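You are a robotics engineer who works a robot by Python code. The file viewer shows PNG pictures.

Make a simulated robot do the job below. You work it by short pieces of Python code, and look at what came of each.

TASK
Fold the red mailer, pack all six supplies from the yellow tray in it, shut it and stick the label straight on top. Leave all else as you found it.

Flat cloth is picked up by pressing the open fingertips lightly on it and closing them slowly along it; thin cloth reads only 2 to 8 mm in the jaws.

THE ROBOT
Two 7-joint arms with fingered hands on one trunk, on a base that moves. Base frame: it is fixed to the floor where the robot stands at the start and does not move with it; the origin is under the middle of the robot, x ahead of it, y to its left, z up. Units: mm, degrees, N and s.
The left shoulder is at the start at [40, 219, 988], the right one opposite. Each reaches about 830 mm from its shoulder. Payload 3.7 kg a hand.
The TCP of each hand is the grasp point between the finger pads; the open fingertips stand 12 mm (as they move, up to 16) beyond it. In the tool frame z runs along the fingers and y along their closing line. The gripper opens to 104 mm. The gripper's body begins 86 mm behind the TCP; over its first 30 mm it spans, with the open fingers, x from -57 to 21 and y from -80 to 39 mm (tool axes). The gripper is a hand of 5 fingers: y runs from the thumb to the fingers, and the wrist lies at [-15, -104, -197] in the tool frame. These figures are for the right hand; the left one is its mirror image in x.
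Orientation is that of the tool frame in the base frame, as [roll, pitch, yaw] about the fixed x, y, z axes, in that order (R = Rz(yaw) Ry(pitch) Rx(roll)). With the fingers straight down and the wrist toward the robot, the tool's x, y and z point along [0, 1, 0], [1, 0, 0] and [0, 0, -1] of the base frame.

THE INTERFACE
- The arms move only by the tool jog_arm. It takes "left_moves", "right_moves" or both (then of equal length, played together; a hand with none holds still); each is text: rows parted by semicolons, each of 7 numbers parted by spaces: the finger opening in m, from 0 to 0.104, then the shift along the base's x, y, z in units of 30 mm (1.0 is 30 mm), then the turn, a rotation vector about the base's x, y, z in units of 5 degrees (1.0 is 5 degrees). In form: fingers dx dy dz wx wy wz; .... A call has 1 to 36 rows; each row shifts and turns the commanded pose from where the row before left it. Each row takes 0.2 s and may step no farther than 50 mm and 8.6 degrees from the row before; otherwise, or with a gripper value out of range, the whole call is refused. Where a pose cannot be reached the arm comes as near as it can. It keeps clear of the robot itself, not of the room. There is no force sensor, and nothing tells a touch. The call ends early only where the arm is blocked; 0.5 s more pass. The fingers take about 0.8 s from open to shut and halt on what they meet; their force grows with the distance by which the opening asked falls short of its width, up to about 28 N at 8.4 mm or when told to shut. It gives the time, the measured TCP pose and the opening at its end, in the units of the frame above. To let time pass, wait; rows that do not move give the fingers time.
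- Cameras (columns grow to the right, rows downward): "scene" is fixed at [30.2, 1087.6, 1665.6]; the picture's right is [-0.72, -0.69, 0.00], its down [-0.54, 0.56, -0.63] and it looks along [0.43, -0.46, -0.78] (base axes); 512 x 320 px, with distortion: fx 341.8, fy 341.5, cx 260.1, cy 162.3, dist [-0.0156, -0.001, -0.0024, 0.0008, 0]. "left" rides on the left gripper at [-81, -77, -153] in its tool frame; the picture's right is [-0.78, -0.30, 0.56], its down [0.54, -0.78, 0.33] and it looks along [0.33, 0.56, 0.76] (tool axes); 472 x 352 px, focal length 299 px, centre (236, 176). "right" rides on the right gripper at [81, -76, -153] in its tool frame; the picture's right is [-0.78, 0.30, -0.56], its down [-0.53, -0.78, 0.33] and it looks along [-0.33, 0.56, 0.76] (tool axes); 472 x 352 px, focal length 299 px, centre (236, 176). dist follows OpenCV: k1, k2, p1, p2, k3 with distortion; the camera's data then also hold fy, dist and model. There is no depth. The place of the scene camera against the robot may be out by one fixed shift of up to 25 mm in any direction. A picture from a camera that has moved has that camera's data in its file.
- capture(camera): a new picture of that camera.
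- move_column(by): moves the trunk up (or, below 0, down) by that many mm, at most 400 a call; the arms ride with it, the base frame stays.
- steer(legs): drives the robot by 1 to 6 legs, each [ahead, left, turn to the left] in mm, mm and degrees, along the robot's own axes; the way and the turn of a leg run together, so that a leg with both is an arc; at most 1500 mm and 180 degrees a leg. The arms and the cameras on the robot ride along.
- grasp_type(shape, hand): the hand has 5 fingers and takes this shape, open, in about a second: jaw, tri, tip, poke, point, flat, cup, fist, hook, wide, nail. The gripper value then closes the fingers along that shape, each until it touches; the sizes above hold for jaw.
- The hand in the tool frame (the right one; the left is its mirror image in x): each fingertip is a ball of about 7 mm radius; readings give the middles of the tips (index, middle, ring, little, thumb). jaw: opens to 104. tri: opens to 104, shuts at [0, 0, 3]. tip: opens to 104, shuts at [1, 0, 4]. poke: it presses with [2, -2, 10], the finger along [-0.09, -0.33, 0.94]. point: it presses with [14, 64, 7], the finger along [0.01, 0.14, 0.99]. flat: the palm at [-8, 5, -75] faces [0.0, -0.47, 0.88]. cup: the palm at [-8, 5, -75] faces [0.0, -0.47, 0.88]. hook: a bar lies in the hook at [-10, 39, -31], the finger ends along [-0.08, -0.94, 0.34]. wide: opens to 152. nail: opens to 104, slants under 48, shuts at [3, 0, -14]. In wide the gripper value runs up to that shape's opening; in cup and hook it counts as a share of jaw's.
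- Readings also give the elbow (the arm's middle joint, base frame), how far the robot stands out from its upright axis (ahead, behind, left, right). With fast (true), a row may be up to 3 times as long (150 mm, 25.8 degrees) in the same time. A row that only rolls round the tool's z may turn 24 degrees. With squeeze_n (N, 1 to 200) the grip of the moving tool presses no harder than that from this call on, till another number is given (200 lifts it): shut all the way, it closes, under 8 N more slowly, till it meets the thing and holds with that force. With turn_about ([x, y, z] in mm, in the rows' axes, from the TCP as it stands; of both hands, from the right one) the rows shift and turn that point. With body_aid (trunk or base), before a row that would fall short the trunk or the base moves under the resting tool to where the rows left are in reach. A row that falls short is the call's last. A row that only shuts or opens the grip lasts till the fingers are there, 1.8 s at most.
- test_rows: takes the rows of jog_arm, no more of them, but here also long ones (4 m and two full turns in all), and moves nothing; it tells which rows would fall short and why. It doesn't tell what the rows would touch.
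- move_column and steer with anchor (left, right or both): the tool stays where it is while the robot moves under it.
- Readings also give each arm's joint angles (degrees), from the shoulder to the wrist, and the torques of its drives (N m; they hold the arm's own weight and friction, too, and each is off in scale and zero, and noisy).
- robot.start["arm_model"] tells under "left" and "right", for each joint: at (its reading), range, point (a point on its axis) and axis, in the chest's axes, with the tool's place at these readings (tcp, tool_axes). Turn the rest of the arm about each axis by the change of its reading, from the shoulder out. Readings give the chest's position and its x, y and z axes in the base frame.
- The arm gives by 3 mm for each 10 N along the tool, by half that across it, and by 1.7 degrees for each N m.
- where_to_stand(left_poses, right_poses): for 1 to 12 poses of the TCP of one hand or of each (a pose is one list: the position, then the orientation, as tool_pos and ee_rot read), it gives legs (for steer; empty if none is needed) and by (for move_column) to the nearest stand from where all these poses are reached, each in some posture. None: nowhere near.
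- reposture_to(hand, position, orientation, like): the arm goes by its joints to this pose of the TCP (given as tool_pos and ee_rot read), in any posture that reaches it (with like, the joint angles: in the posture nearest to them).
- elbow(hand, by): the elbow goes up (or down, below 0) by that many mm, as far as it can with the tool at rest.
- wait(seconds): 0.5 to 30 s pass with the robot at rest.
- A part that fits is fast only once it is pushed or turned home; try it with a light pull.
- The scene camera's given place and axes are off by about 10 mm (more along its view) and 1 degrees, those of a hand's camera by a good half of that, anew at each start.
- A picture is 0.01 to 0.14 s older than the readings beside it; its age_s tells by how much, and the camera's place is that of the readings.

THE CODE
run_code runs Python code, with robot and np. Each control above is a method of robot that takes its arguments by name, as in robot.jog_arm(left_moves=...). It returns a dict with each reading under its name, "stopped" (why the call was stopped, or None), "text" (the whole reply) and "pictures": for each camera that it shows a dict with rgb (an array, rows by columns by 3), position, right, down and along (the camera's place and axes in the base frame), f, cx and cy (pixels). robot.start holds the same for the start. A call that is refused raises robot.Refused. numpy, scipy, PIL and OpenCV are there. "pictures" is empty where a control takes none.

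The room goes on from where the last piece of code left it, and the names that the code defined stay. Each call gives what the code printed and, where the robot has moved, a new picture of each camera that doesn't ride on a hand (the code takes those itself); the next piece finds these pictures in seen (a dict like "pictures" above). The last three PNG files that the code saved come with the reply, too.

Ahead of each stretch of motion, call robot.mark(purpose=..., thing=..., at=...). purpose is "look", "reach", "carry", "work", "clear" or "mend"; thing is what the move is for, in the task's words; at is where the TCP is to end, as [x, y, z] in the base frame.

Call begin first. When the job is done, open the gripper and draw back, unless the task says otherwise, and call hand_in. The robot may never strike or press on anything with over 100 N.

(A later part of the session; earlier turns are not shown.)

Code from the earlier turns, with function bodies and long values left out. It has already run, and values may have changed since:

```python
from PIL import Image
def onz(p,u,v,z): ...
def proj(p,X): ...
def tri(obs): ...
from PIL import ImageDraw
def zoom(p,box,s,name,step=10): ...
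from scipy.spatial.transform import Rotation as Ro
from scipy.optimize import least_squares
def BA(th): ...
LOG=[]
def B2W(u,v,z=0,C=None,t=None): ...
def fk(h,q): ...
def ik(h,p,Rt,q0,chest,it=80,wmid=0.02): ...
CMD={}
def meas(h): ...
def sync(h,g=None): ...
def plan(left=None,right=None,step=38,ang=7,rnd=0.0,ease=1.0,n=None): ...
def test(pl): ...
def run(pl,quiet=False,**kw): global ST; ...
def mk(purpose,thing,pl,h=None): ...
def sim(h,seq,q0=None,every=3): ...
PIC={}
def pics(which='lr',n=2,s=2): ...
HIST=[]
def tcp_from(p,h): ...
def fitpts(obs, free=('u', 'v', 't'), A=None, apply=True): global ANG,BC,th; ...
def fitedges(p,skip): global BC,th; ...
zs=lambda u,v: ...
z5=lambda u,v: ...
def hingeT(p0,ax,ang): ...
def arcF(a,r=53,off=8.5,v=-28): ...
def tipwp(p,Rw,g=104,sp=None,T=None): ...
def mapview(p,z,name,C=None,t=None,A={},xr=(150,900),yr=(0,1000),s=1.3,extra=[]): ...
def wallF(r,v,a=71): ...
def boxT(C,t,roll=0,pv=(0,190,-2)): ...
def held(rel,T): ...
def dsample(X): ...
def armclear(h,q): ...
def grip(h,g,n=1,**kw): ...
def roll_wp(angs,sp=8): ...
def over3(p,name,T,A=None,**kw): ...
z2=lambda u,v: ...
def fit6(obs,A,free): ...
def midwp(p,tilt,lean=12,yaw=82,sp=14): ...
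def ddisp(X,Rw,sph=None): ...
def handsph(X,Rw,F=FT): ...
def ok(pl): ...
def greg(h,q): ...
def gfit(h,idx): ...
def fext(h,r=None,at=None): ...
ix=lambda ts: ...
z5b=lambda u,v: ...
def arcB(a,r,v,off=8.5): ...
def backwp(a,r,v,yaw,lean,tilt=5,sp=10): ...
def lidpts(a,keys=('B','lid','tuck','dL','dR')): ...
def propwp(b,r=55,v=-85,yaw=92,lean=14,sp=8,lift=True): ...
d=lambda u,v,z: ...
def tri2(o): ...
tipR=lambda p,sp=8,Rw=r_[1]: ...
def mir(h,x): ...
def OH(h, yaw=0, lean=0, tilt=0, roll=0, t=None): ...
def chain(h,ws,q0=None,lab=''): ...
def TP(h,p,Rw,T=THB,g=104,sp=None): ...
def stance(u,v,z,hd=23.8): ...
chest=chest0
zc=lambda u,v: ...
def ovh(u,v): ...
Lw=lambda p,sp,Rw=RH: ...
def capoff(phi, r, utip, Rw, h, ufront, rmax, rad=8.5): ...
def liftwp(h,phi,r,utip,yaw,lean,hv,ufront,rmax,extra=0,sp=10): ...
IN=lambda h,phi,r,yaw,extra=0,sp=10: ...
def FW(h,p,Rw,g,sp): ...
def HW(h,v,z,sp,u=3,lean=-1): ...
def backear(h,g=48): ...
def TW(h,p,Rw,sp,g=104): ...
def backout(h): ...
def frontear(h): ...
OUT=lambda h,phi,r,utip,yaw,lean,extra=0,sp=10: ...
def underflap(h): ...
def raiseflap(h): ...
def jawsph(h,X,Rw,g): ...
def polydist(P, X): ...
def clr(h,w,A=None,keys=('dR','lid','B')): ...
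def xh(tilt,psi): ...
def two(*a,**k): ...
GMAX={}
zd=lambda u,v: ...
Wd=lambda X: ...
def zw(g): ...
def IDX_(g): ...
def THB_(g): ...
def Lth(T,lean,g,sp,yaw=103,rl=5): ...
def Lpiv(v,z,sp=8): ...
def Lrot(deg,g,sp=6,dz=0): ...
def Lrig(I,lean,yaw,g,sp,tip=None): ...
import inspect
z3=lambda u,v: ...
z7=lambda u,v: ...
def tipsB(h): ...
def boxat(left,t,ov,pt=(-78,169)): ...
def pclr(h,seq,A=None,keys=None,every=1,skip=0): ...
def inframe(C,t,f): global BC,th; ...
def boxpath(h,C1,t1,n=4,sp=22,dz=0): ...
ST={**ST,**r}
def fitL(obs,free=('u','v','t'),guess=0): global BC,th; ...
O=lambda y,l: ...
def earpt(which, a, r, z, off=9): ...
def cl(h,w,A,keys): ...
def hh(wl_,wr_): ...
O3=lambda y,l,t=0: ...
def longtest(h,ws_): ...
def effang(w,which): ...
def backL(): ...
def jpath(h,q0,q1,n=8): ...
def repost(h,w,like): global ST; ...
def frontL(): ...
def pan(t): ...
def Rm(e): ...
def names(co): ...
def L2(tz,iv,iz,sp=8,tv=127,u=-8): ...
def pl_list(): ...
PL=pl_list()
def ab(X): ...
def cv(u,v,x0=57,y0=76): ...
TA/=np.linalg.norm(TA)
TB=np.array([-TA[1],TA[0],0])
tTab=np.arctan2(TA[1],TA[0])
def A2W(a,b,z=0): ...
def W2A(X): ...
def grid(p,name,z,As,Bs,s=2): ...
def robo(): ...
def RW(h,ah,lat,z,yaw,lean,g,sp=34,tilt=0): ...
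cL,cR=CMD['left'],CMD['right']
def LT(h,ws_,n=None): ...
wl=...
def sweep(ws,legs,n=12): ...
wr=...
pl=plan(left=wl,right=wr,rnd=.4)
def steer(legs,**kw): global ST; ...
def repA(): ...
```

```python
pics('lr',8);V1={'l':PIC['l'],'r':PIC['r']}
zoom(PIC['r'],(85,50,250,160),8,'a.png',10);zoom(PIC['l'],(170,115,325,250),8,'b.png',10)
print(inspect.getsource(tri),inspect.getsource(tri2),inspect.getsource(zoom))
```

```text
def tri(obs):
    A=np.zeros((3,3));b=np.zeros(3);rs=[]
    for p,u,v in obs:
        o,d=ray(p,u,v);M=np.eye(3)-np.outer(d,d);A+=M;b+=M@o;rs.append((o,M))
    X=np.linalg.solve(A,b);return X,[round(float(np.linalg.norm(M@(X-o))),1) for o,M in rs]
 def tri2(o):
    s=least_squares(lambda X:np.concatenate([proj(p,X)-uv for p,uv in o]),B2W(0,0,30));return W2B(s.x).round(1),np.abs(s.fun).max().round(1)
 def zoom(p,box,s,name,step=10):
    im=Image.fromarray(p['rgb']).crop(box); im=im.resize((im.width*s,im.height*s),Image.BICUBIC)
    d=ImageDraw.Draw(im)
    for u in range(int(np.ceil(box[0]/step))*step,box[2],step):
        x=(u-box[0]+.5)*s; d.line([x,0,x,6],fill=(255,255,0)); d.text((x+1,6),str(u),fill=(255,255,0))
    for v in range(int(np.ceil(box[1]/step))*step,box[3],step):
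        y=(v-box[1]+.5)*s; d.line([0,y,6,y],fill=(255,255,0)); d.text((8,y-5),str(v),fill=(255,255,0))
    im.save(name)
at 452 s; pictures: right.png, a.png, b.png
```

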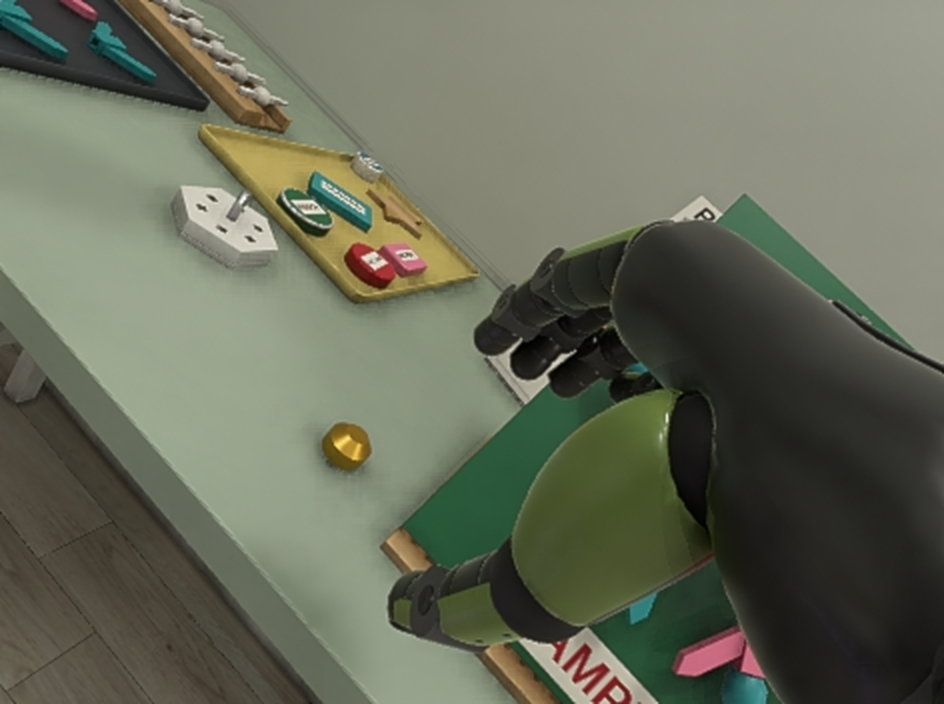

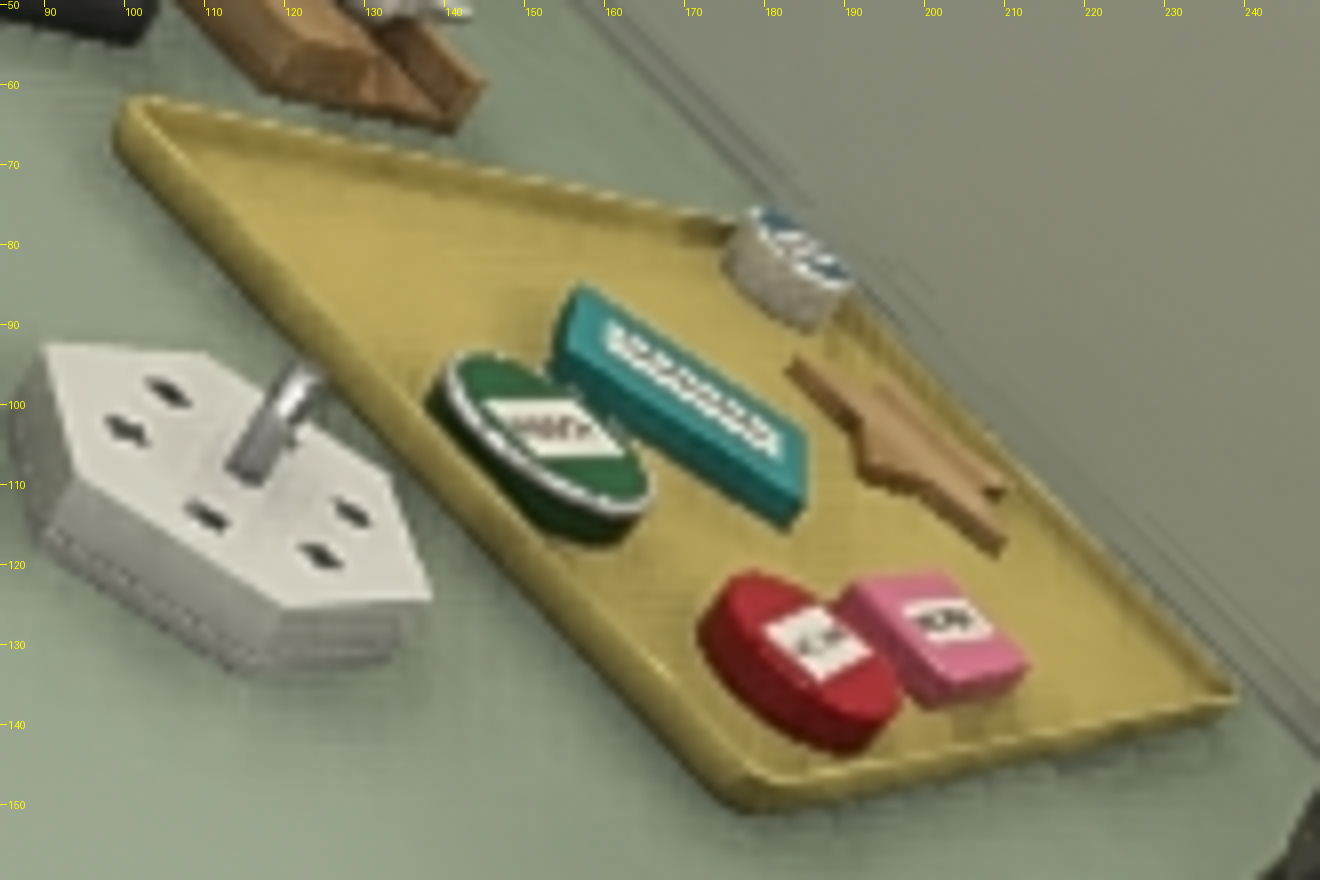

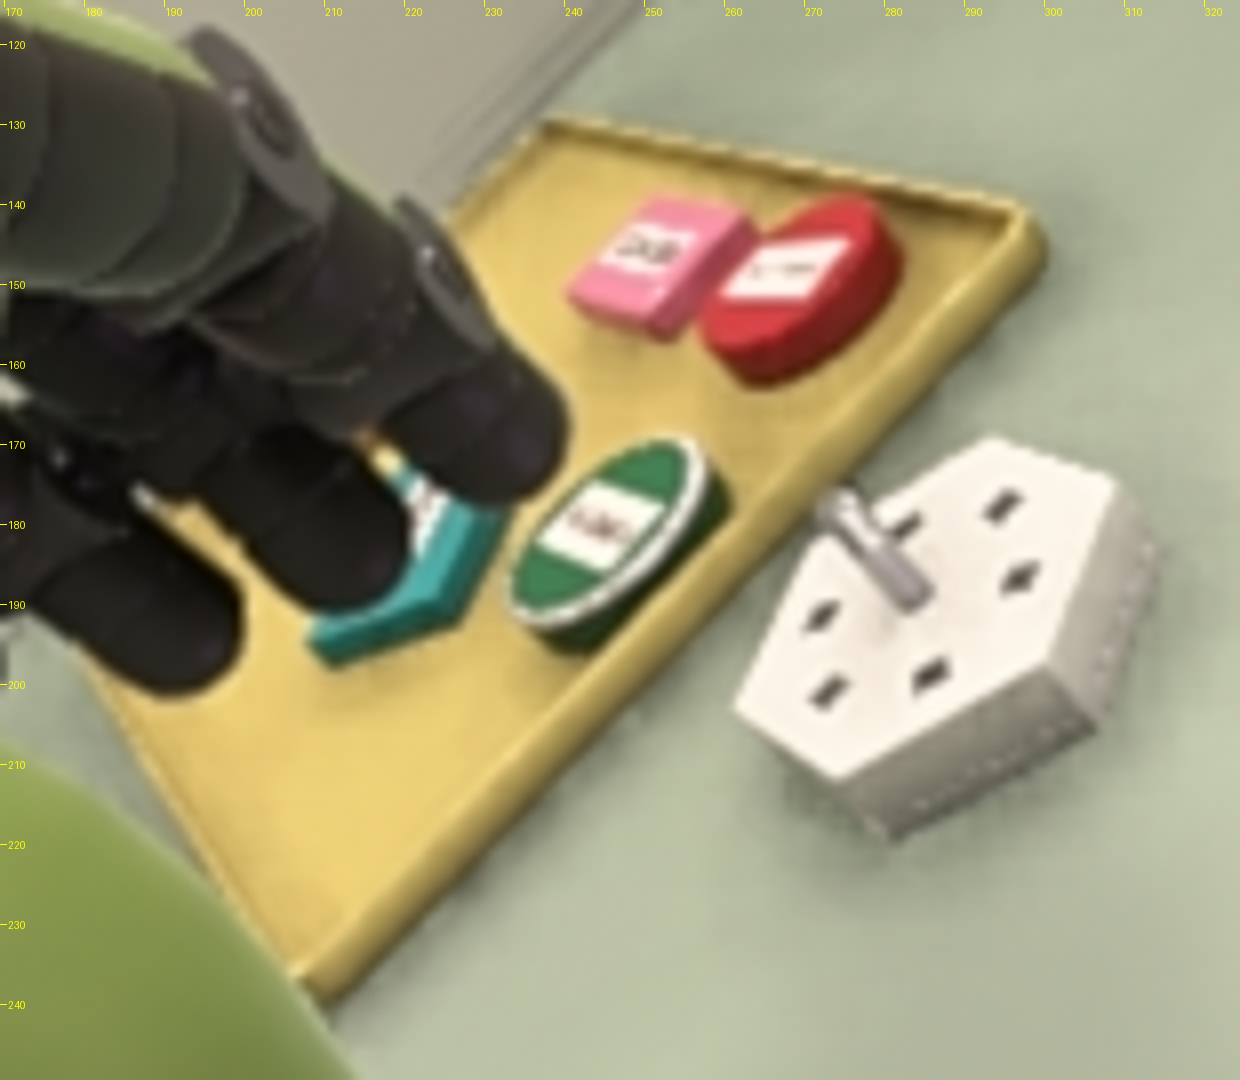

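```python
br=(85,50);bl_=(170,115)
R8=lambda u,v:np.array(br)+np.array([u,v])/8-.5
L8=lambda u,v:np.array(bl_)+np.array([u,v])/8-.5
def triA(o,X0=None):
    s=least_squares(lambda X:np.concatenate([proj(p,X)-uv for p,uv in o]),A2W(300,1100,10) if X0 is None else X0);return W2A(s.x).round(1),np.abs(s.fun).max().round(1)
for nm,r_,l_ in[('tray FR',(765,780),(1020,208)),('tray BR',(1232,692),(545,124)),('tray FL',(135,103),(297,972)),('green',(553,428),(603,525)),('red',(817,643),(786,270)),('pink',(945,620),(650,248)),('teal FL',(563,345),(445,592)),('teal BL',(583,287),(308,632)),('pin top',(308,372),(838,500)),('hex1',(430,598),(995,436)),('hex2',(45,345),(838,778))]:
    print(nm,*triA([(V1['r'],R8(*r_)),(V1['l'],L8(*l_))]))
print('gold',*triA([(V1['r'],z2(347,444)),(V1['l'],z2(838,192))]))
def onA(p,uv,z): return W2A(onz(p,*uv,850.5+z)).round(1)
for nm,uv,z in[('teal FR',(803,497),17),('teal BR',(808,430),17),('candle',(802,243),22),('star1',(797,358),10),('star2',(865,450),10),('star3',(1003,540),10),('star4',(1005,487),10),('star5',(885,380),10),('tray BL',(770,228),10)]: print(nm,onA(V1['r'],R8(*uv),z))
for nm,uv,z in[('dark tray corner',(208,100),10),('rack',(250,122),0),('rack2',(283,130),0),('card',(522,403),0),('far edge',(240,45),0),('far edge',(480,265),0),('near edge',(0,266),0),('near edge',(365,700),0),('leg',(18,398),-850)]: print(nm,onA(V1['r'],z2(*uv),z))
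for nm,uv,z in[('card',(600,208),0),('board',(722,160),0),('leg',(875,475),-850),('near edge',(944,292),0),('near edge',(597,700),0)]: print(nm,onA(V1['l'],z2(*uv),z))
```

```text
tray FR [ 262.  1000.    15.1] 0.8
tray BR [558.5 995.3  13.5] 0.1
tray FL [ 267.5 1222.4   14.4] 0.2
green [ 298.4 1108.    19.5] 0.2
red [ 320.9 1031.9   20.1] 0.2
pink [ 396.1 1035.    19.5] 0.1
teal FL [ 339.6 1140.9   18.6] 0.0
teal BL [ 383.5 1169.8   18. ] 0.5
pin top [ 180.1 1091.1   44.9] 0.4
hex1 [ 199.8 1055.9   19.2] 0.3
hex2 [ 161.7 1127.    18.5] 0.4
gold [108.  893.6  11.4] 0.5
teal FR [ 389.7 1086.    17. ]
teal BR [ 430.4 1114.    17. ]
candle [ 541.9 1203.5   22. ]
star1 [ 489.4 1156.8   10. ]
star2 [ 473.9 1114.3   10. ]
star3 [ 508.  1073.3   10. ]
star4 [ 549.2 1097.9   10. ]
star5 [ 538.3 1149.7   10. ]
tray BL [ 567.4 1228.8   10. ]
dark tray corner [ 323.9 1279.1   10. ]
rack [ 387.4 1272.2    0. ]
rack2 [ 444.8 1270.9    0. ]
card [384.3 832.6   0. ]
far edge [ 561.3 1476.5    0. ]
far edge [ 636.3 1016.9    0. ]
near edge [  10.3 1074.7    0. ]
near edge [  4.2 789.8   0. ]
leg [ 565.4 1530.9 -850. ]
card [410.8 884.3   0. ]
board [277.5 824.7   0. ]
leg [ 544.9  682.8 -850. ]
near edge [ 12.4 958.6   0. ]
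near edge [  13.1 1216.8    0. ]
at 452 s; pictures: none, as the robot has not moved
```

```python
print(robot.start['stands out'],sorted(set(r['stands out'][0] for r in LOG if 'stands out' in r))[:4])
sp=[p for c_,p in HIST if c_=='s'][-1];st_=sp['st'];x,y,h_=st_['robot x, y, heading'];o=np.array([x,y,0]);Rz=BA(np.radians(h_))
box=(330,90,512,320);s=5
im=Image.fromarray(sp['rgb']).crop(box);im=im.resize((im.width*s,im.height*s),Image.BICUBIC);dr=ImageDraw.Draw(im)
for ah,col in((0,(0,255,255)),(100,(255,255,0)),(200,(255,0,255)),(300,(0,255,0))):
    for z in(200,500,850,1100):
        P=[(proj(sp,o+Rz@np.array([ah,l,z]))+.5-box[:2])*s for l in(-150,150)];dr.line([*P[0],*P[1]],fill=col);dr.text(tuple(P[0]),f'{ah},{z}',fill=col)
im.save('a.png')
def pz(h,a,b,z,yaw,lean): Rw=OH(h,yaw,lean,t=tTab);return [*map(float,A2W(a,b,z)),*map(float,Ro.from_matrix(Rw).as_euler('xyz',degrees=True))]
for lean in(0,15,30):
    r=robot.where_to_stand(left_poses=[pz('left',542,1203,14,0,lean)],right_poses=[pz('right',511,1118,10,0,lean)]);print(lean,r['text'][:300] if r else r)
```

```text
[497.0, 428.0, 596.0, 289.0] [458.0, 504.0, 505.0, 518.0]
0 legs: [[450.0, 75.0, 0.0]]
by: 0.0
15 legs: [[450.0, 75.0, 0.0]]
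by: 0.0
30 legs: [[375.0, 75.0, 0.0]]
by: -100.0
at 452 s; pictures: scene, a.png
```

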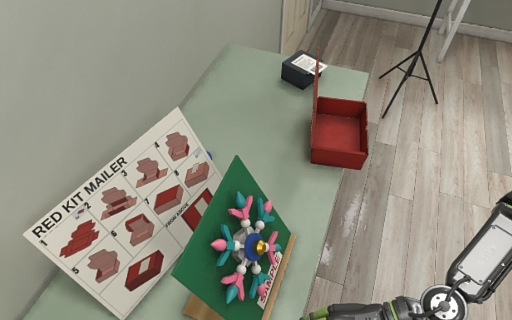

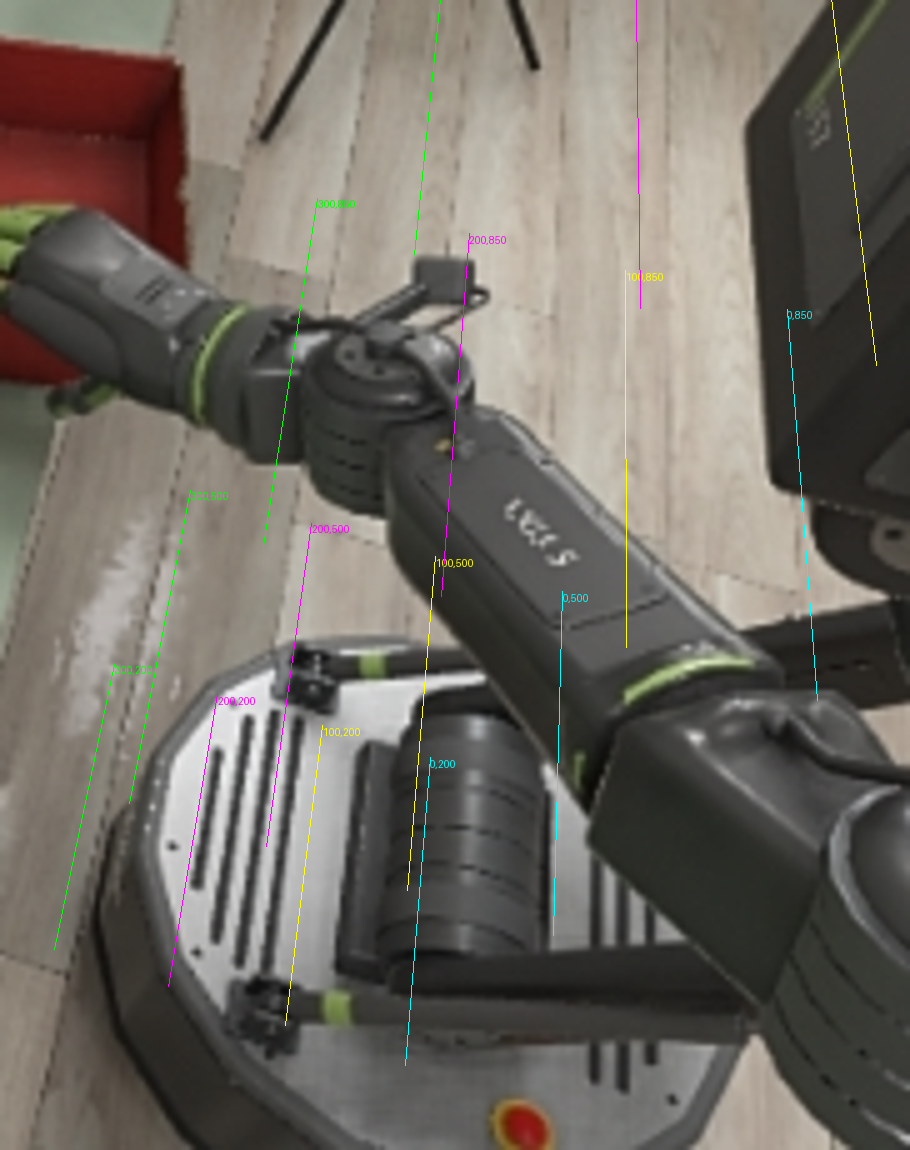

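```python
sc=[]
for i,p in enumerate(PL):
    n=0
    for X in [A2W(a,b,z) for a in(-300,-50,200) for b in(1500,1750) for z in(-850,-500,0,350)]:
        if (X-p['position'])@p['along']>50:
            uv=proj(p,X);H,W=p['rgb'].shape[:2]
            if 0<uv[0]<W and 0<uv[1]<H:
                c_=p['rgb'][int(uv[1]),int(uv[0])].astype(int);n+=(c_[0]-c_[2]<60 and c_.mean()>85)
    sc.append((n,i))
sc.sort(reverse=True);print(sc[:10]);seen_=[]
for n,i in sc:
    if all(np.linalg.norm(PL[i]['position']-PL[j]['position'])>60 for j in seen_): seen_.append(i)
    if len(seen_)==3: break
for i,nm in zip(seen_,'abc'): grid(PL[i],nm+'.png',-850,(-425,-150,100,350),(1000,1300,1600,1900))
c_,A__=chest();x_,R__,ps,_=fk('left',ST['left_joint angles']);print(np.linalg.norm(ps[3]-ps[1]),np.linalg.norm(ps[5]-ps[3]),W2A(A__@ps[1]+c_))
def ikat(h,w,ra,rb,dz=0,q0=None):
    c_,A__=chest();o,_=robo();c2=c_-o+A2W(ra,rb,-850.5)+[0,0,dz];q,e,ps=ik(h,w[0],w[1],q0 or [70,30,-80,60,0,-40,80],(c2,A__),it=150);return q.round().astype(int),round(e),W2A(ps[3]).round()
for ra in(-220,-180,-140):
  for lean in(0,12):
    print(ra,lean,ikat('left',(A2W(542,1203,16),OH('left',0,lean,t=tTab)),ra,1085),ikat('right',(A2W(511,1118,14),OH('right',10,lean,t=tTab)),ra,1085))
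```

```text
[(np.int64(7), 182), (np.int64(7), 112), (np.int64(6), 157), (np.int64(6), 154), (np.int64(4), 225), (np.int64(4), 148), (np.int64(4), 145), (np.int64(4), 136), (np.int64(3), 221), (np.int64(3), 188)]
317.8924027934913 293.4801973218577 [-456.28426168 1223.69978163  304.03359509]
-220 0 (array([ 80,  -6, -79,   5,  68, -44,  15]), 18, array([ 130., 1251.,  255.])) (array([ 79, -14, -82,  13,  62, -46,  25]), 24, array([120., 960., 247.]))
-220 12 (array([ 72,   6, -67,  33,  36, -43,  36]), 0, array([ 125., 1319.,  215.])) (array([ 74,  -8, -72,  28,  37, -42,  38]), 0, array([123., 928., 221.]))
-180 0 (array([ 74,   8, -68,  37,  47, -56,  32]), 0, array([ 167., 1330.,  226.])) (array([ 76,  -7, -74,  31,  48, -55,  34]), 0, array([167., 923., 233.]))
-180 12 (array([ 67,  16, -66,  56,  30, -53,  46]), 0, array([ 149., 1372.,  191.])) (array([ 69,   2, -73,  52,  28, -53,  50]), 0, array([162., 874., 196.]))
-140 0 (array([ 71,  18, -71,  59,  44, -63,  43]), 0, array([ 194., 1381.,  212.])) (array([ 73,   2, -76,  54,  43, -63,  46]), 0, array([208., 873., 215.]))
-140 12 (array([ 64,  22, -67,  71,  26, -59,  53]), 0, array([ 173., 1405.,  179.])) (array([ 66,   7, -73,  67,  24, -61,  56]), 0, array([195., 845., 179.]))
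at 452 s; pictures: a.png, b.png, c.png
```

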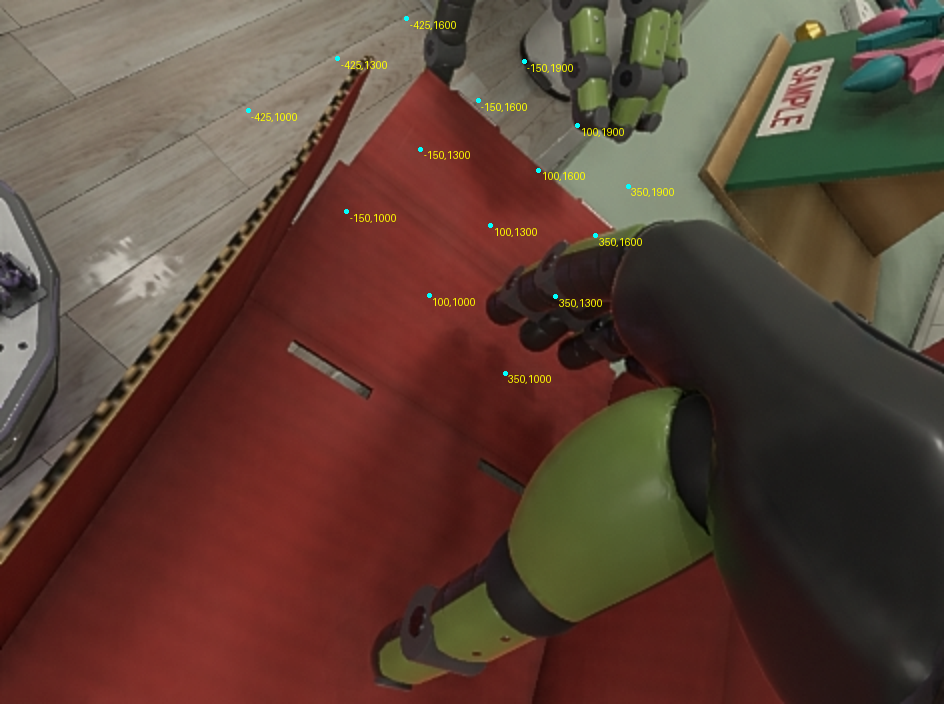

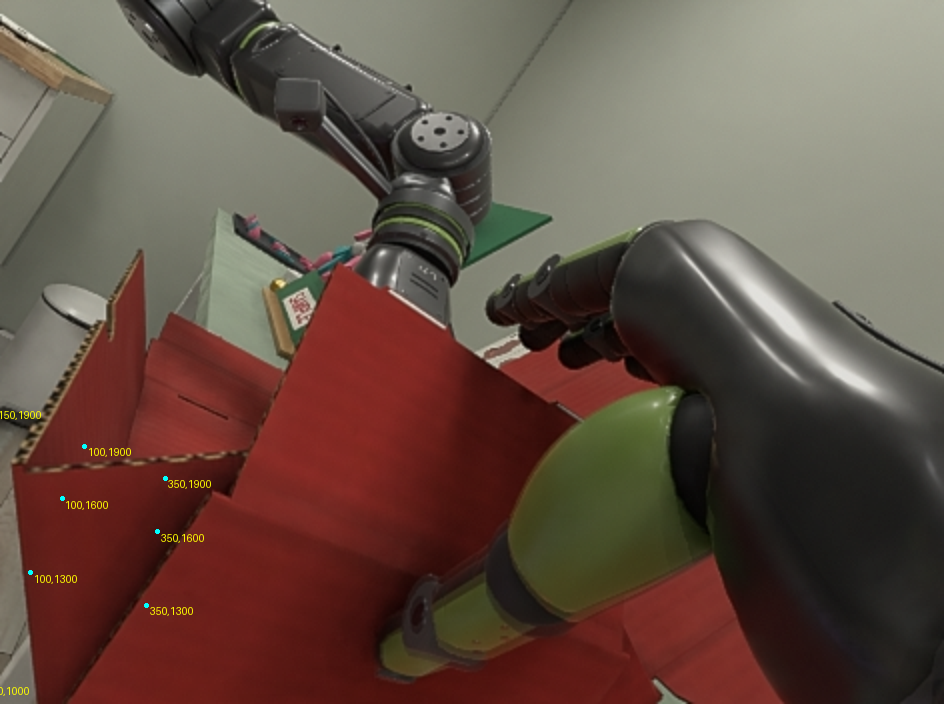

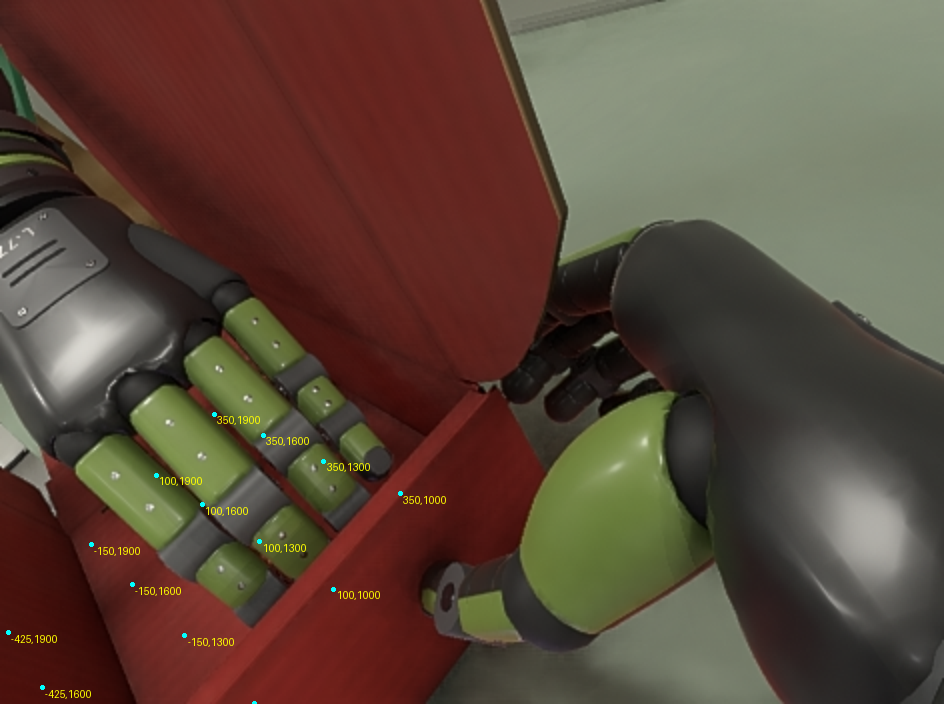

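```python
import cv2
def top(p,z,a0=230,a1=590,b0=970,b1=1260,s=3,name=None):
    aa,bb=np.meshgrid(np.arange(a1,a0,-1/s),np.arange(b1,b0,-1/s),indexing='ij')
    X=(aa[...,None]+431)*TA+bb[...,None]*TB+np.array([0,0,850.5+z]);uv=proj(p,X.reshape(-1,3)).reshape(*aa.shape,2).astype(np.float32)
    im=Image.fromarray(cv2.remap(p['rgb'],uv[...,0],uv[...,1],cv2.INTER_CUBIC));dr=ImageDraw.Draw(im);st=20 if s<6 else 10
    for a in range(int(np.ceil(a0/st))*st,int(a1),st): y=(a1-a)*s;dr.line([0,y,8,y],fill=(0,255,255));dr.text((10,y-5),str(a),fill=(0,255,255))
    for b in range(int(np.ceil(b0/st))*st,int(b1),st): x=(b1-b)*s;dr.line([x,0,x,8],fill=(0,255,255));dr.text((x-12,10),str(b),fill=(0,255,255))
    if name: im.save(name)
    return im
def side(ims,name):
    W=sum(i.width for i in ims);im=Image.new('RGB',(W,max(i.height for i in ims)));x=0
    for i in ims: im.paste(i,(x,0));x+=i.width
    im.save(name)
side([top(V1['r'],19.5),top(V1['l'],19.5)],'a.png')
```

```text
at 452 s; pictures: a.png
```

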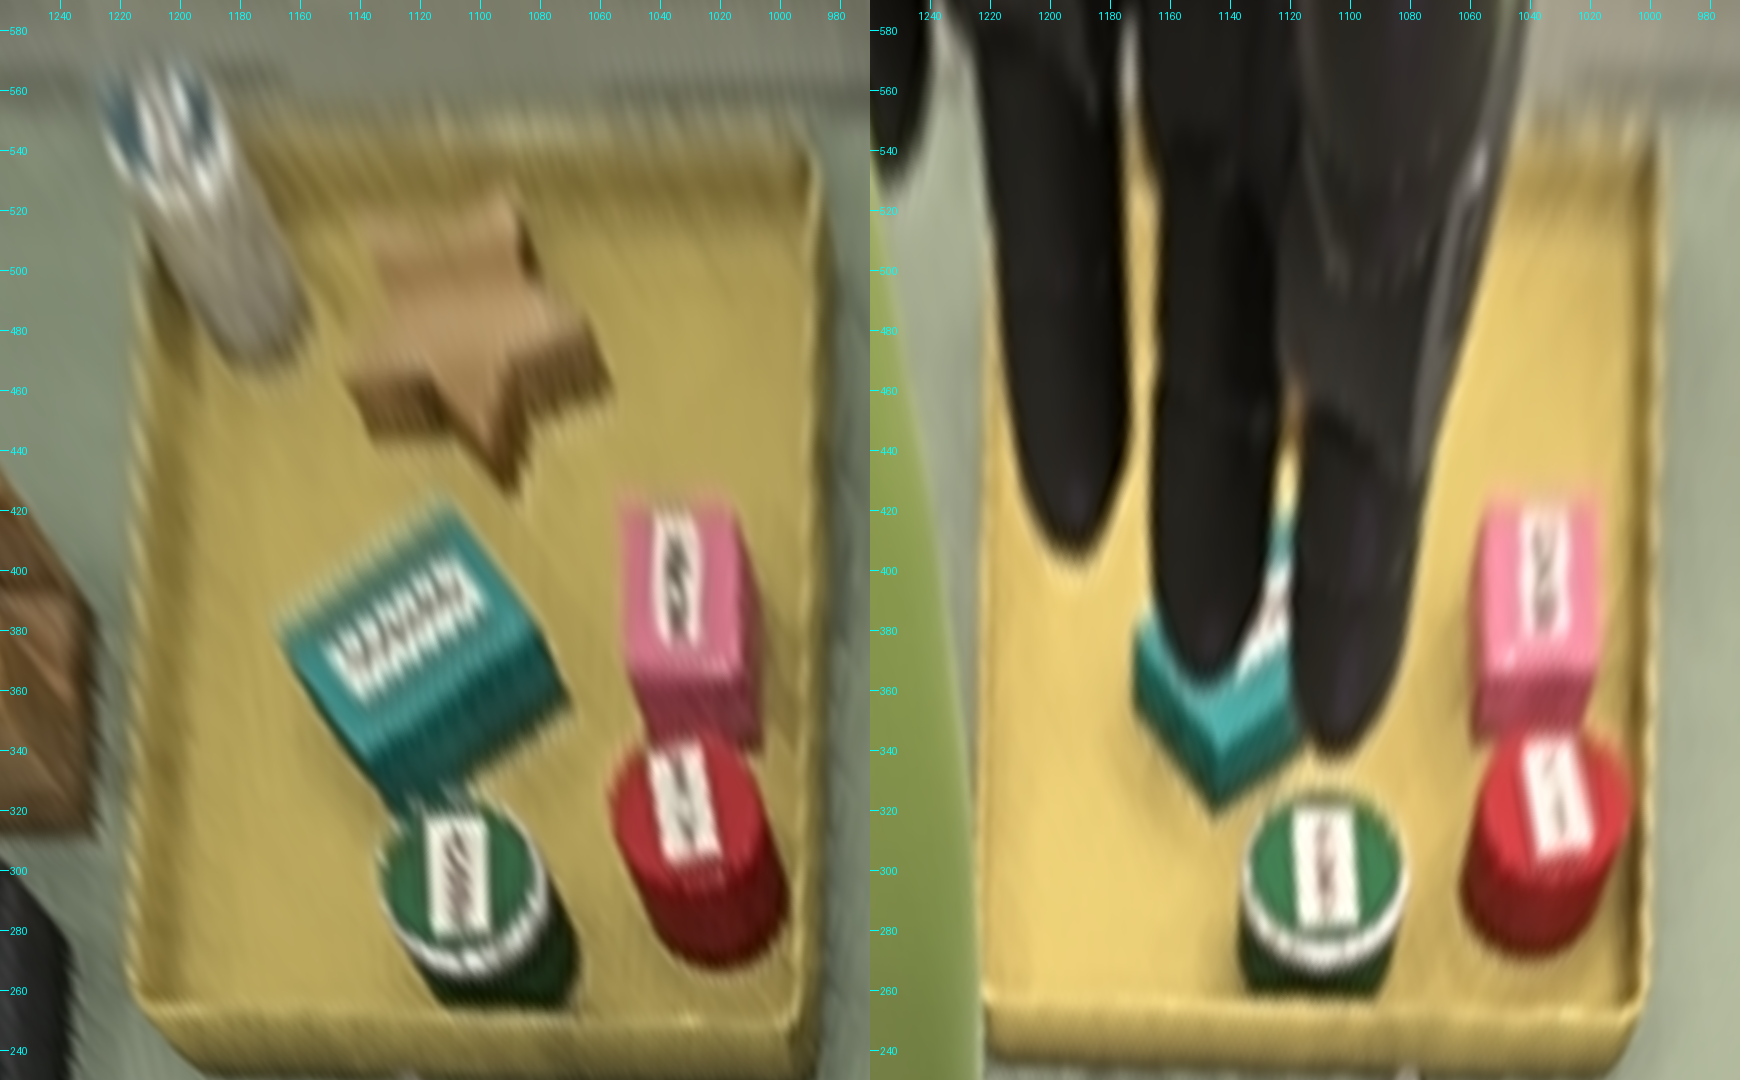

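```python
def legto(a,b,hd=None):
    o,h_=robo();D=BA(h_).T@(A2W(a,b,-850.5)-o);return [D[0],D[1],0]
def shape(h,s):
    global ST
    r=robot.grasp_type(shape=s,hand=h);ST={**ST,**r};LOG.append(r);GMAX[h]=152 if s=='wide' else 104;CMD[h][2]=GMAX[h];print(h,s,ST[h+'_fingertips'],ST[h+'_grip_width'])
robot.mark(purpose='reach',thing='supplies in the yellow tray',at=[float(x) for x in A2W(200,1300,150).round()])
steer([legto(-270,1130)]);shape('left','tri');shape('right','tri');pics('lr',4);V2={'l':PIC['l'],'r':PIC['r']};side([top(V2['r'],19.5),top(V2['l'],19.5)],'a.png')
```

```text
None t 454.9 robot [-271.2 1134.4] 25.0 [530.0, 349.0, 578.0, 577.0]
  left jaw tcpA [ 195.2 1303.6  149.3] err [  0.1 -10.9  -0.7] [-0.1  0.1 -0.6] w 75.2 q [ 123   66 -136  134   11  -32   90] elb [-115. 1635.  367.]
  right jaw tcpA [197.2 965.1 150.4] err [-5.2 -9.5  0.4] [-0.   0.3 -0.8] w 78.0 q [ 131   65 -146  135    6  -31   98] elb [-103.  628.  388.]
left tri [[-8.7, 57.4, 3.6], [9.1, 59.5, 3.7], [25.9, -6.8, -51.4], [36.0, -9.0, -57.2], [0.6, -59.3, 0.3]] 98.9
right tri [[8.8, 58.2, 2.0], [-8.3, 58.3, 3.5], [-24.6, -7.6, -53.4], [-36.2, -8.8, -57.9], [0.0, -59.3, 1.7]] 97.4
at 459 s; pictures: scene, left.png, right.png, a.png
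```

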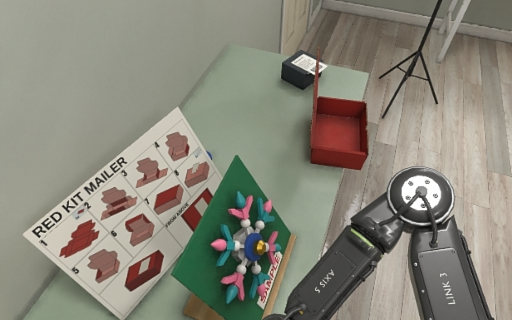

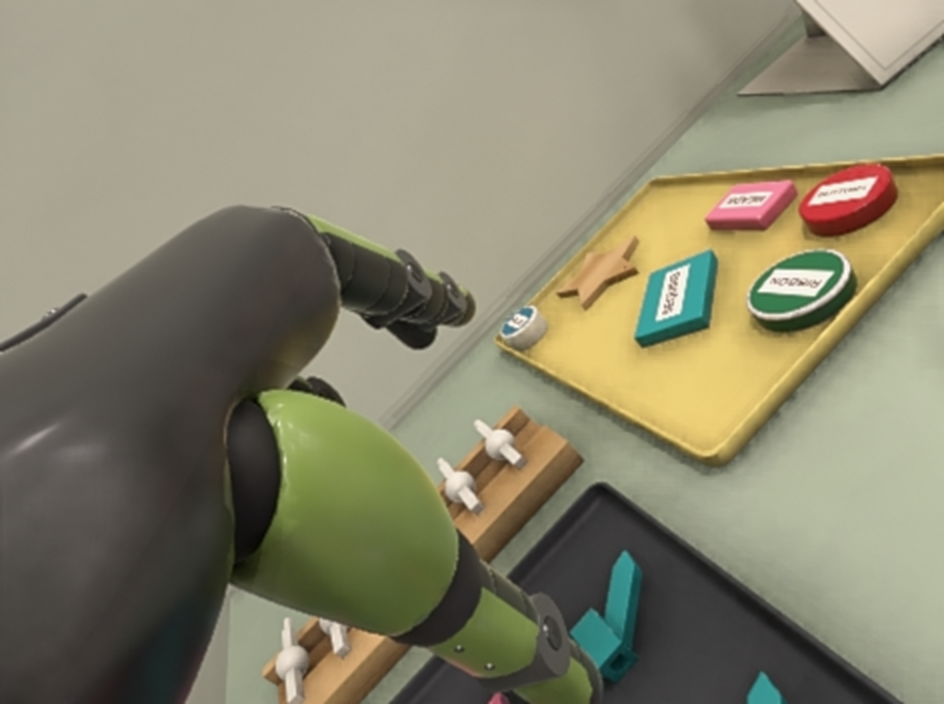

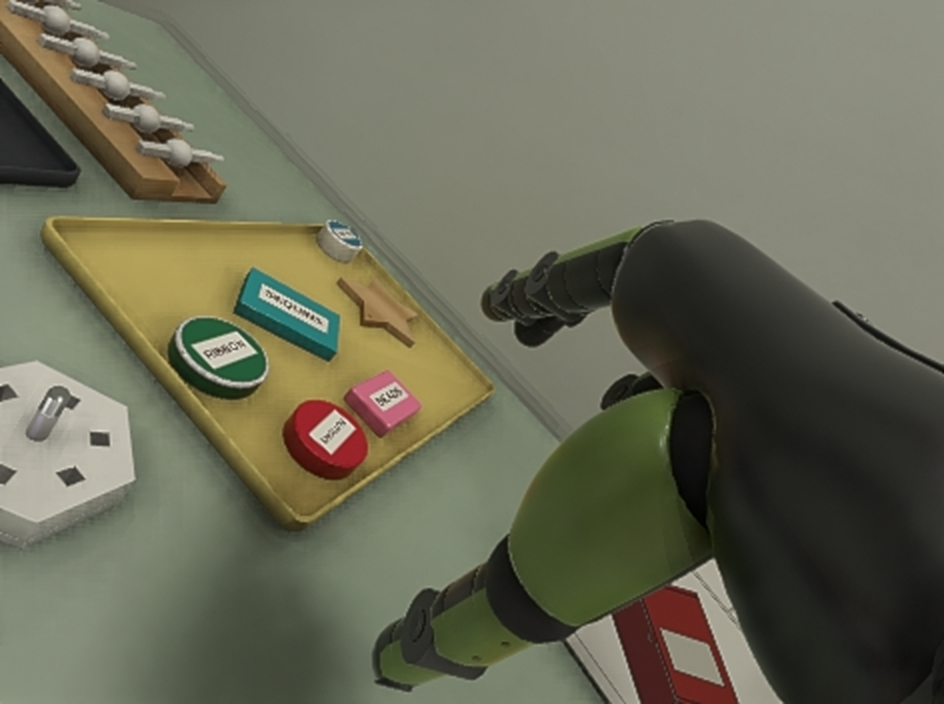

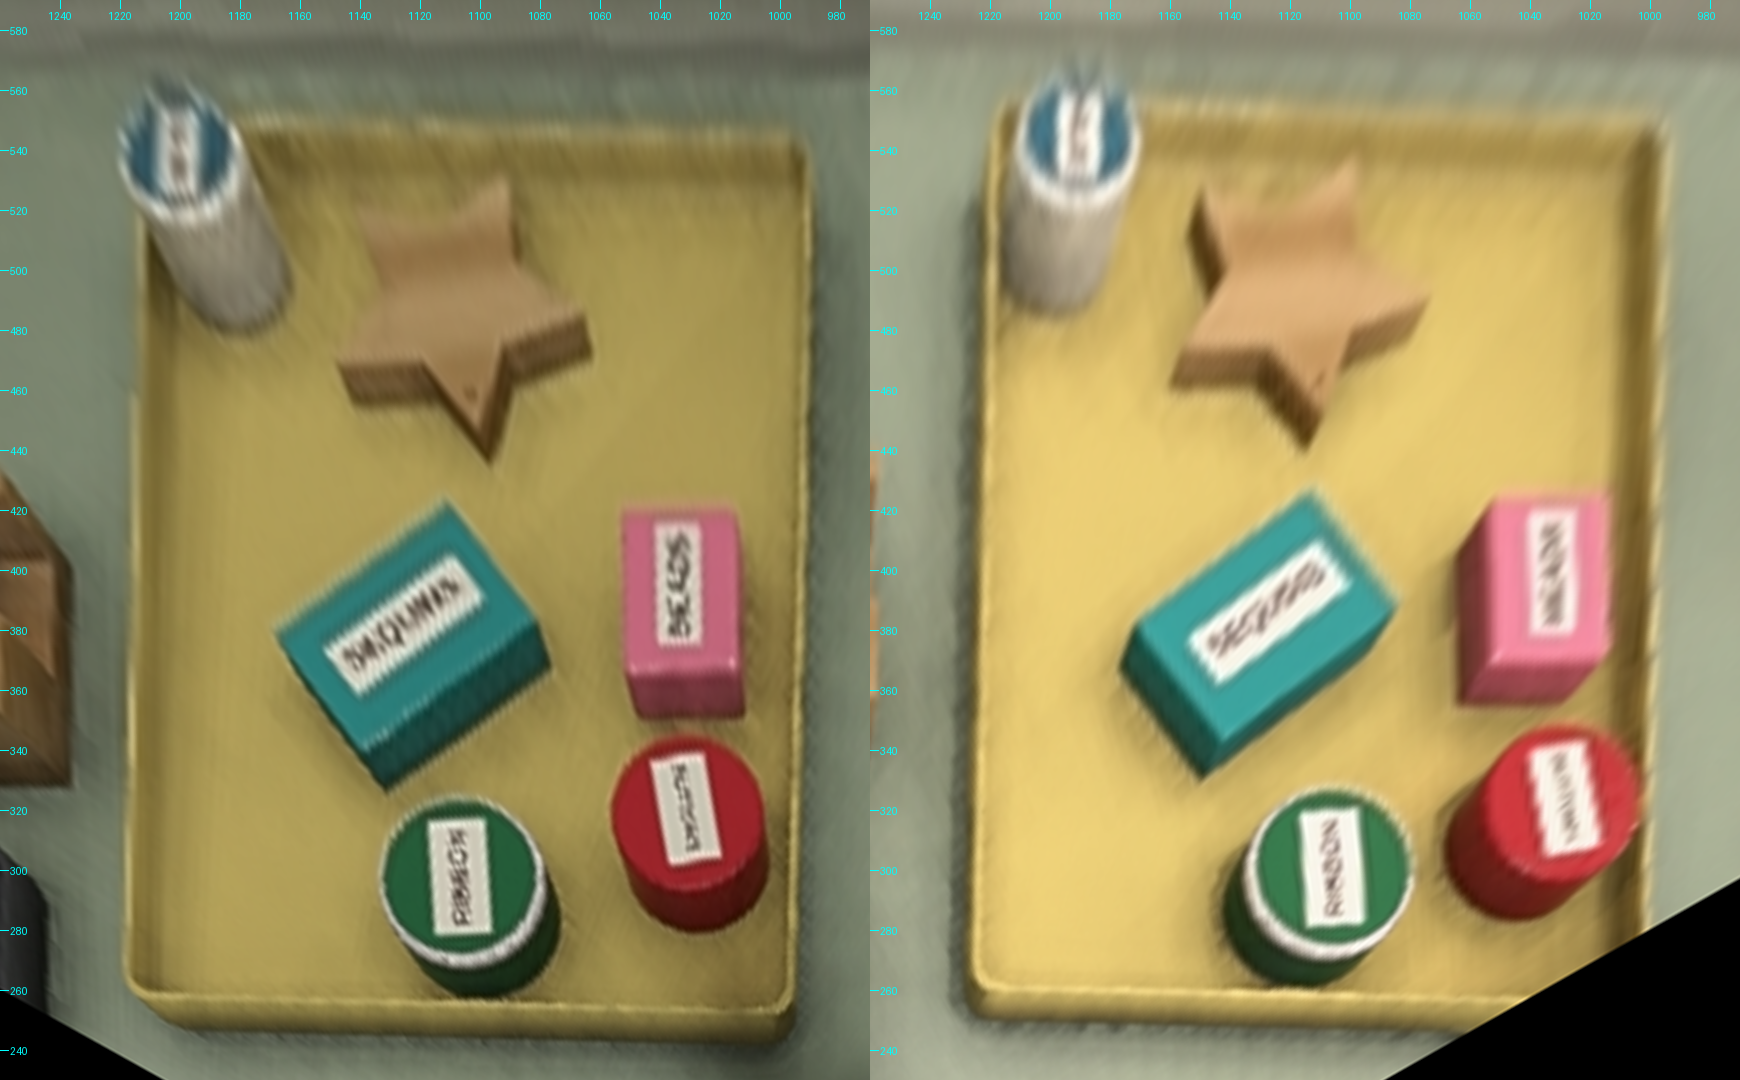

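```python
sync('left');sync('right')
def fromtop(p,x,y,z=19.5,a1=590,b1=1260,s=3): return proj(p,A2W(a1-y/s,b1-x/s,z))
def tt(r_,l_): return triA([(V2['r'],fromtop(V2['r'],*r_)),(V2['l'],fromtop(V2['l'],l_[0]-870,l_[1]))])
for nm,r_,l_ in[('pink FL top',(627,665),(1492,660)),('pink FL bot',(638,717),(1460,706)),('pink BR top',(736,510),(1610,494)),('pink c',(678,582),(1552,572)),('teal FL top',(362,745),(1213,733)),('teal FL bot',(386,790),(1203,779)),('teal BL top',(277,632),(1133,622)),('teal BR top',(447,502),(1312,490)),('teal FR top',(536,620),(1397,605)),('green',(459,876),(1332,868)),('red',(686,808),(1565,798)),('jar',(178,143),(1078,133)),('star F top',(485,428),(1322,412)),('star F bot',(490,462),(1308,450)),('star L top',(337,368),(1181,350)),('star L bot',(355,403),(1171,388)),('star R',(585,313),(1430,294)),('star BR',(506,176),(1354,158)),('star BL',(355,205),(1203,183)),('tray FL',(135,985),(980,980))]: print(nm,*tt(r_,l_))
def AW(h,a,b,z,yaw,lean,g,sp=34,tilt=0): return (A2W(a,b,z),OH(h,yaw,lean,tilt,t=tTab),g,sp)
wr=[AW('right',300,1000,130,12,12,84),AW('right',395,1034,62,0,0,70,26)]
wl=[AW('left',240,1290,140,55,10,90),AW('left',270,1265,125,82,0,76)]
pl=plan(left=wl,right=wr,rnd=.5);print([hh(a,b) for a,b in zip(pl['left'],pl['right'])]);test(pl)
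def simA(h,seq,every=3):
    q=np.array(ST[h+'_joint angles'],float)
    for i,w in enumerate(seq):
        q,e,ps=ik(h,w[0],w[1],q,chest(),it=25)
        if i%every==0 or i==len(seq)-1 or e>1: print('  ',h[0],i,q.round().astype(int),f'e{e:.0f}','elb',W2A(ps[3]).round(),'smp',armclear(h,q))
simA('left',pl['left']);simA('right',pl['right'])
```

```text
pink FL top [ 371.2 1051.6   18.2] 0.2
pink FL bot [ 369.5 1051.9    7.7] 0.5
pink BR top [ 422.7 1014.9   19.4] 0.6
pink c [ 397.1 1034.1   19.9] 0.5
teal FL top [ 349.7 1143.4   15.2] 0.7
teal FL bot [ 344.9 1141.2    7. ] 0.6
teal BL top [ 385.7 1171.1   16.5] 0.5
teal BR top [ 426.9 1112.4   18.2] 0.5
teal FR top [ 389.7 1083.2   17.1] 0.7
green [ 298.8 1107.2   20. ] 0.6
red [ 320.6 1031.2   20.8] 0.7
jar [ 528.7 1194.3   26.3] 0.3
star F top [ 464.6 1103.6   11.6] 0.5
star F bot [ 460.4 1104.3    7.1] 0.4
star L top [ 481.8 1153.4   13.7] 0.6
star L bot [ 482.2 1152.4    6.8] 0.5
star R [ 501.5 1068.3   13.2] 0.6
star BR [ 546.2 1094.9   14.2] 0.5
star BL [ 536.2 1146.6   14.6] 0.6
tray FL [ 268.1 1221.6   14. ] 0.4
[257, 246, 238, 208, 180, 156, 133, 112, 94, 87]
TEST 10 every row is in reach
left fingertips at the last pose, as now bent (base frame): [[156.0, 1387.0, 972.0], [171.0, 1395.0, 972.0], [150.0, 1459.0, 1031.0], [160.0, 1466.0, 1038.0], [101.0, 1490.0, 975.0]]
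right fingertips at the last pose, as now bent (base frame): [[390.0, 1312.0, 910.0], [397.0, 1296.0, 909.0], [342.0, 1253.0, 968.0], [347.0, 1242.0, 975.0], [285.0, 1255.0, 912.0]]
   l 0 [ 100   71 -109  131   31  -32   64] e0 elb [-121. 1643.  321.] smp 634
   l 3 [ 85  63 -85 113  86 -40   2] e0 elb [ -76. 1622.  295.] smp 627
   l 6 [ 77  48 -69  93 100 -63 -27] e0 elb [ -16. 1574.  262.] smp 604
   l 9 [ 78  36 -65  76 102 -78 -46] e0 elb [  27. 1521.  256.] smp 576
   r 0 [ 101   69 -109  132   26  -39   73] e0 elb [-91. 622. 323.] smp 184
   r 3 [ 84  47 -84 111  45 -63  60] e0 elb [  5. 692. 282.] smp 147
   r 6 [ 80  33 -79  89  47 -68  56] e0 elb [ 49. 757. 258.] smp 116
   r 9 [ 78  20 -77  67  49 -68  51] e0 elb [ 73. 822. 246.] smp 116
at 461 s; pictures: scene
```

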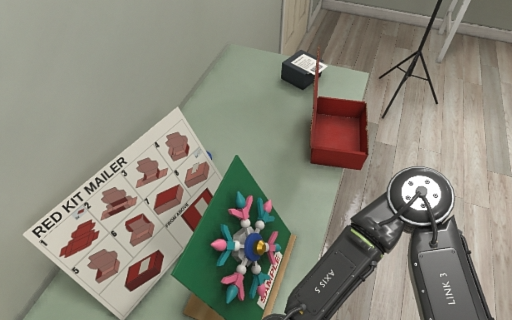

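```python
def runA(pl,**kw):
    r=run(pl,quiet=True,**kw);print('t',ST['clock']);repA();return r
def tipsA(h): return np.array([W2A(np.array(ST[h+'_tool_pos'])+meas(h)[1]@np.array(f)).round(1) for f in ST[h+'_fingertips']])[[0,1,4]]
mk('reach','beads',pl,'right');runA(pl);print(tipsA('right'));pics('lr',4);side([top(PIC['r'],19.5,280,450,980,1150,5),top(PIC['l'],19.5,250,420,1000,1170,5)],'a.png')
```

```text
t 465.2
  left tri tcpA [ 270.1 1265.7  125.5] err [0.1 0.7 0.5] [-0.2  0.1 -0.1] w 78.8 q [ 92  38 -89  77 118 -67 -50] elb [  26. 1537.  310.]
  right tri tcpA [ 393.6 1034.1   62. ] err [-1.4  0.1  0. ] [-0.1  0.4  0.1] w 68.6 q [ 102   18 -121   68   77  -47   63] elb [ 76. 837. 359.]
[[ 435.5 1041.4   57.8]
 [ 435.4 1025.5   57.3]
 [ 351.  1033.2   59.1]]
at 465 s; pictures: scene, left.png, right.png, a.png
```

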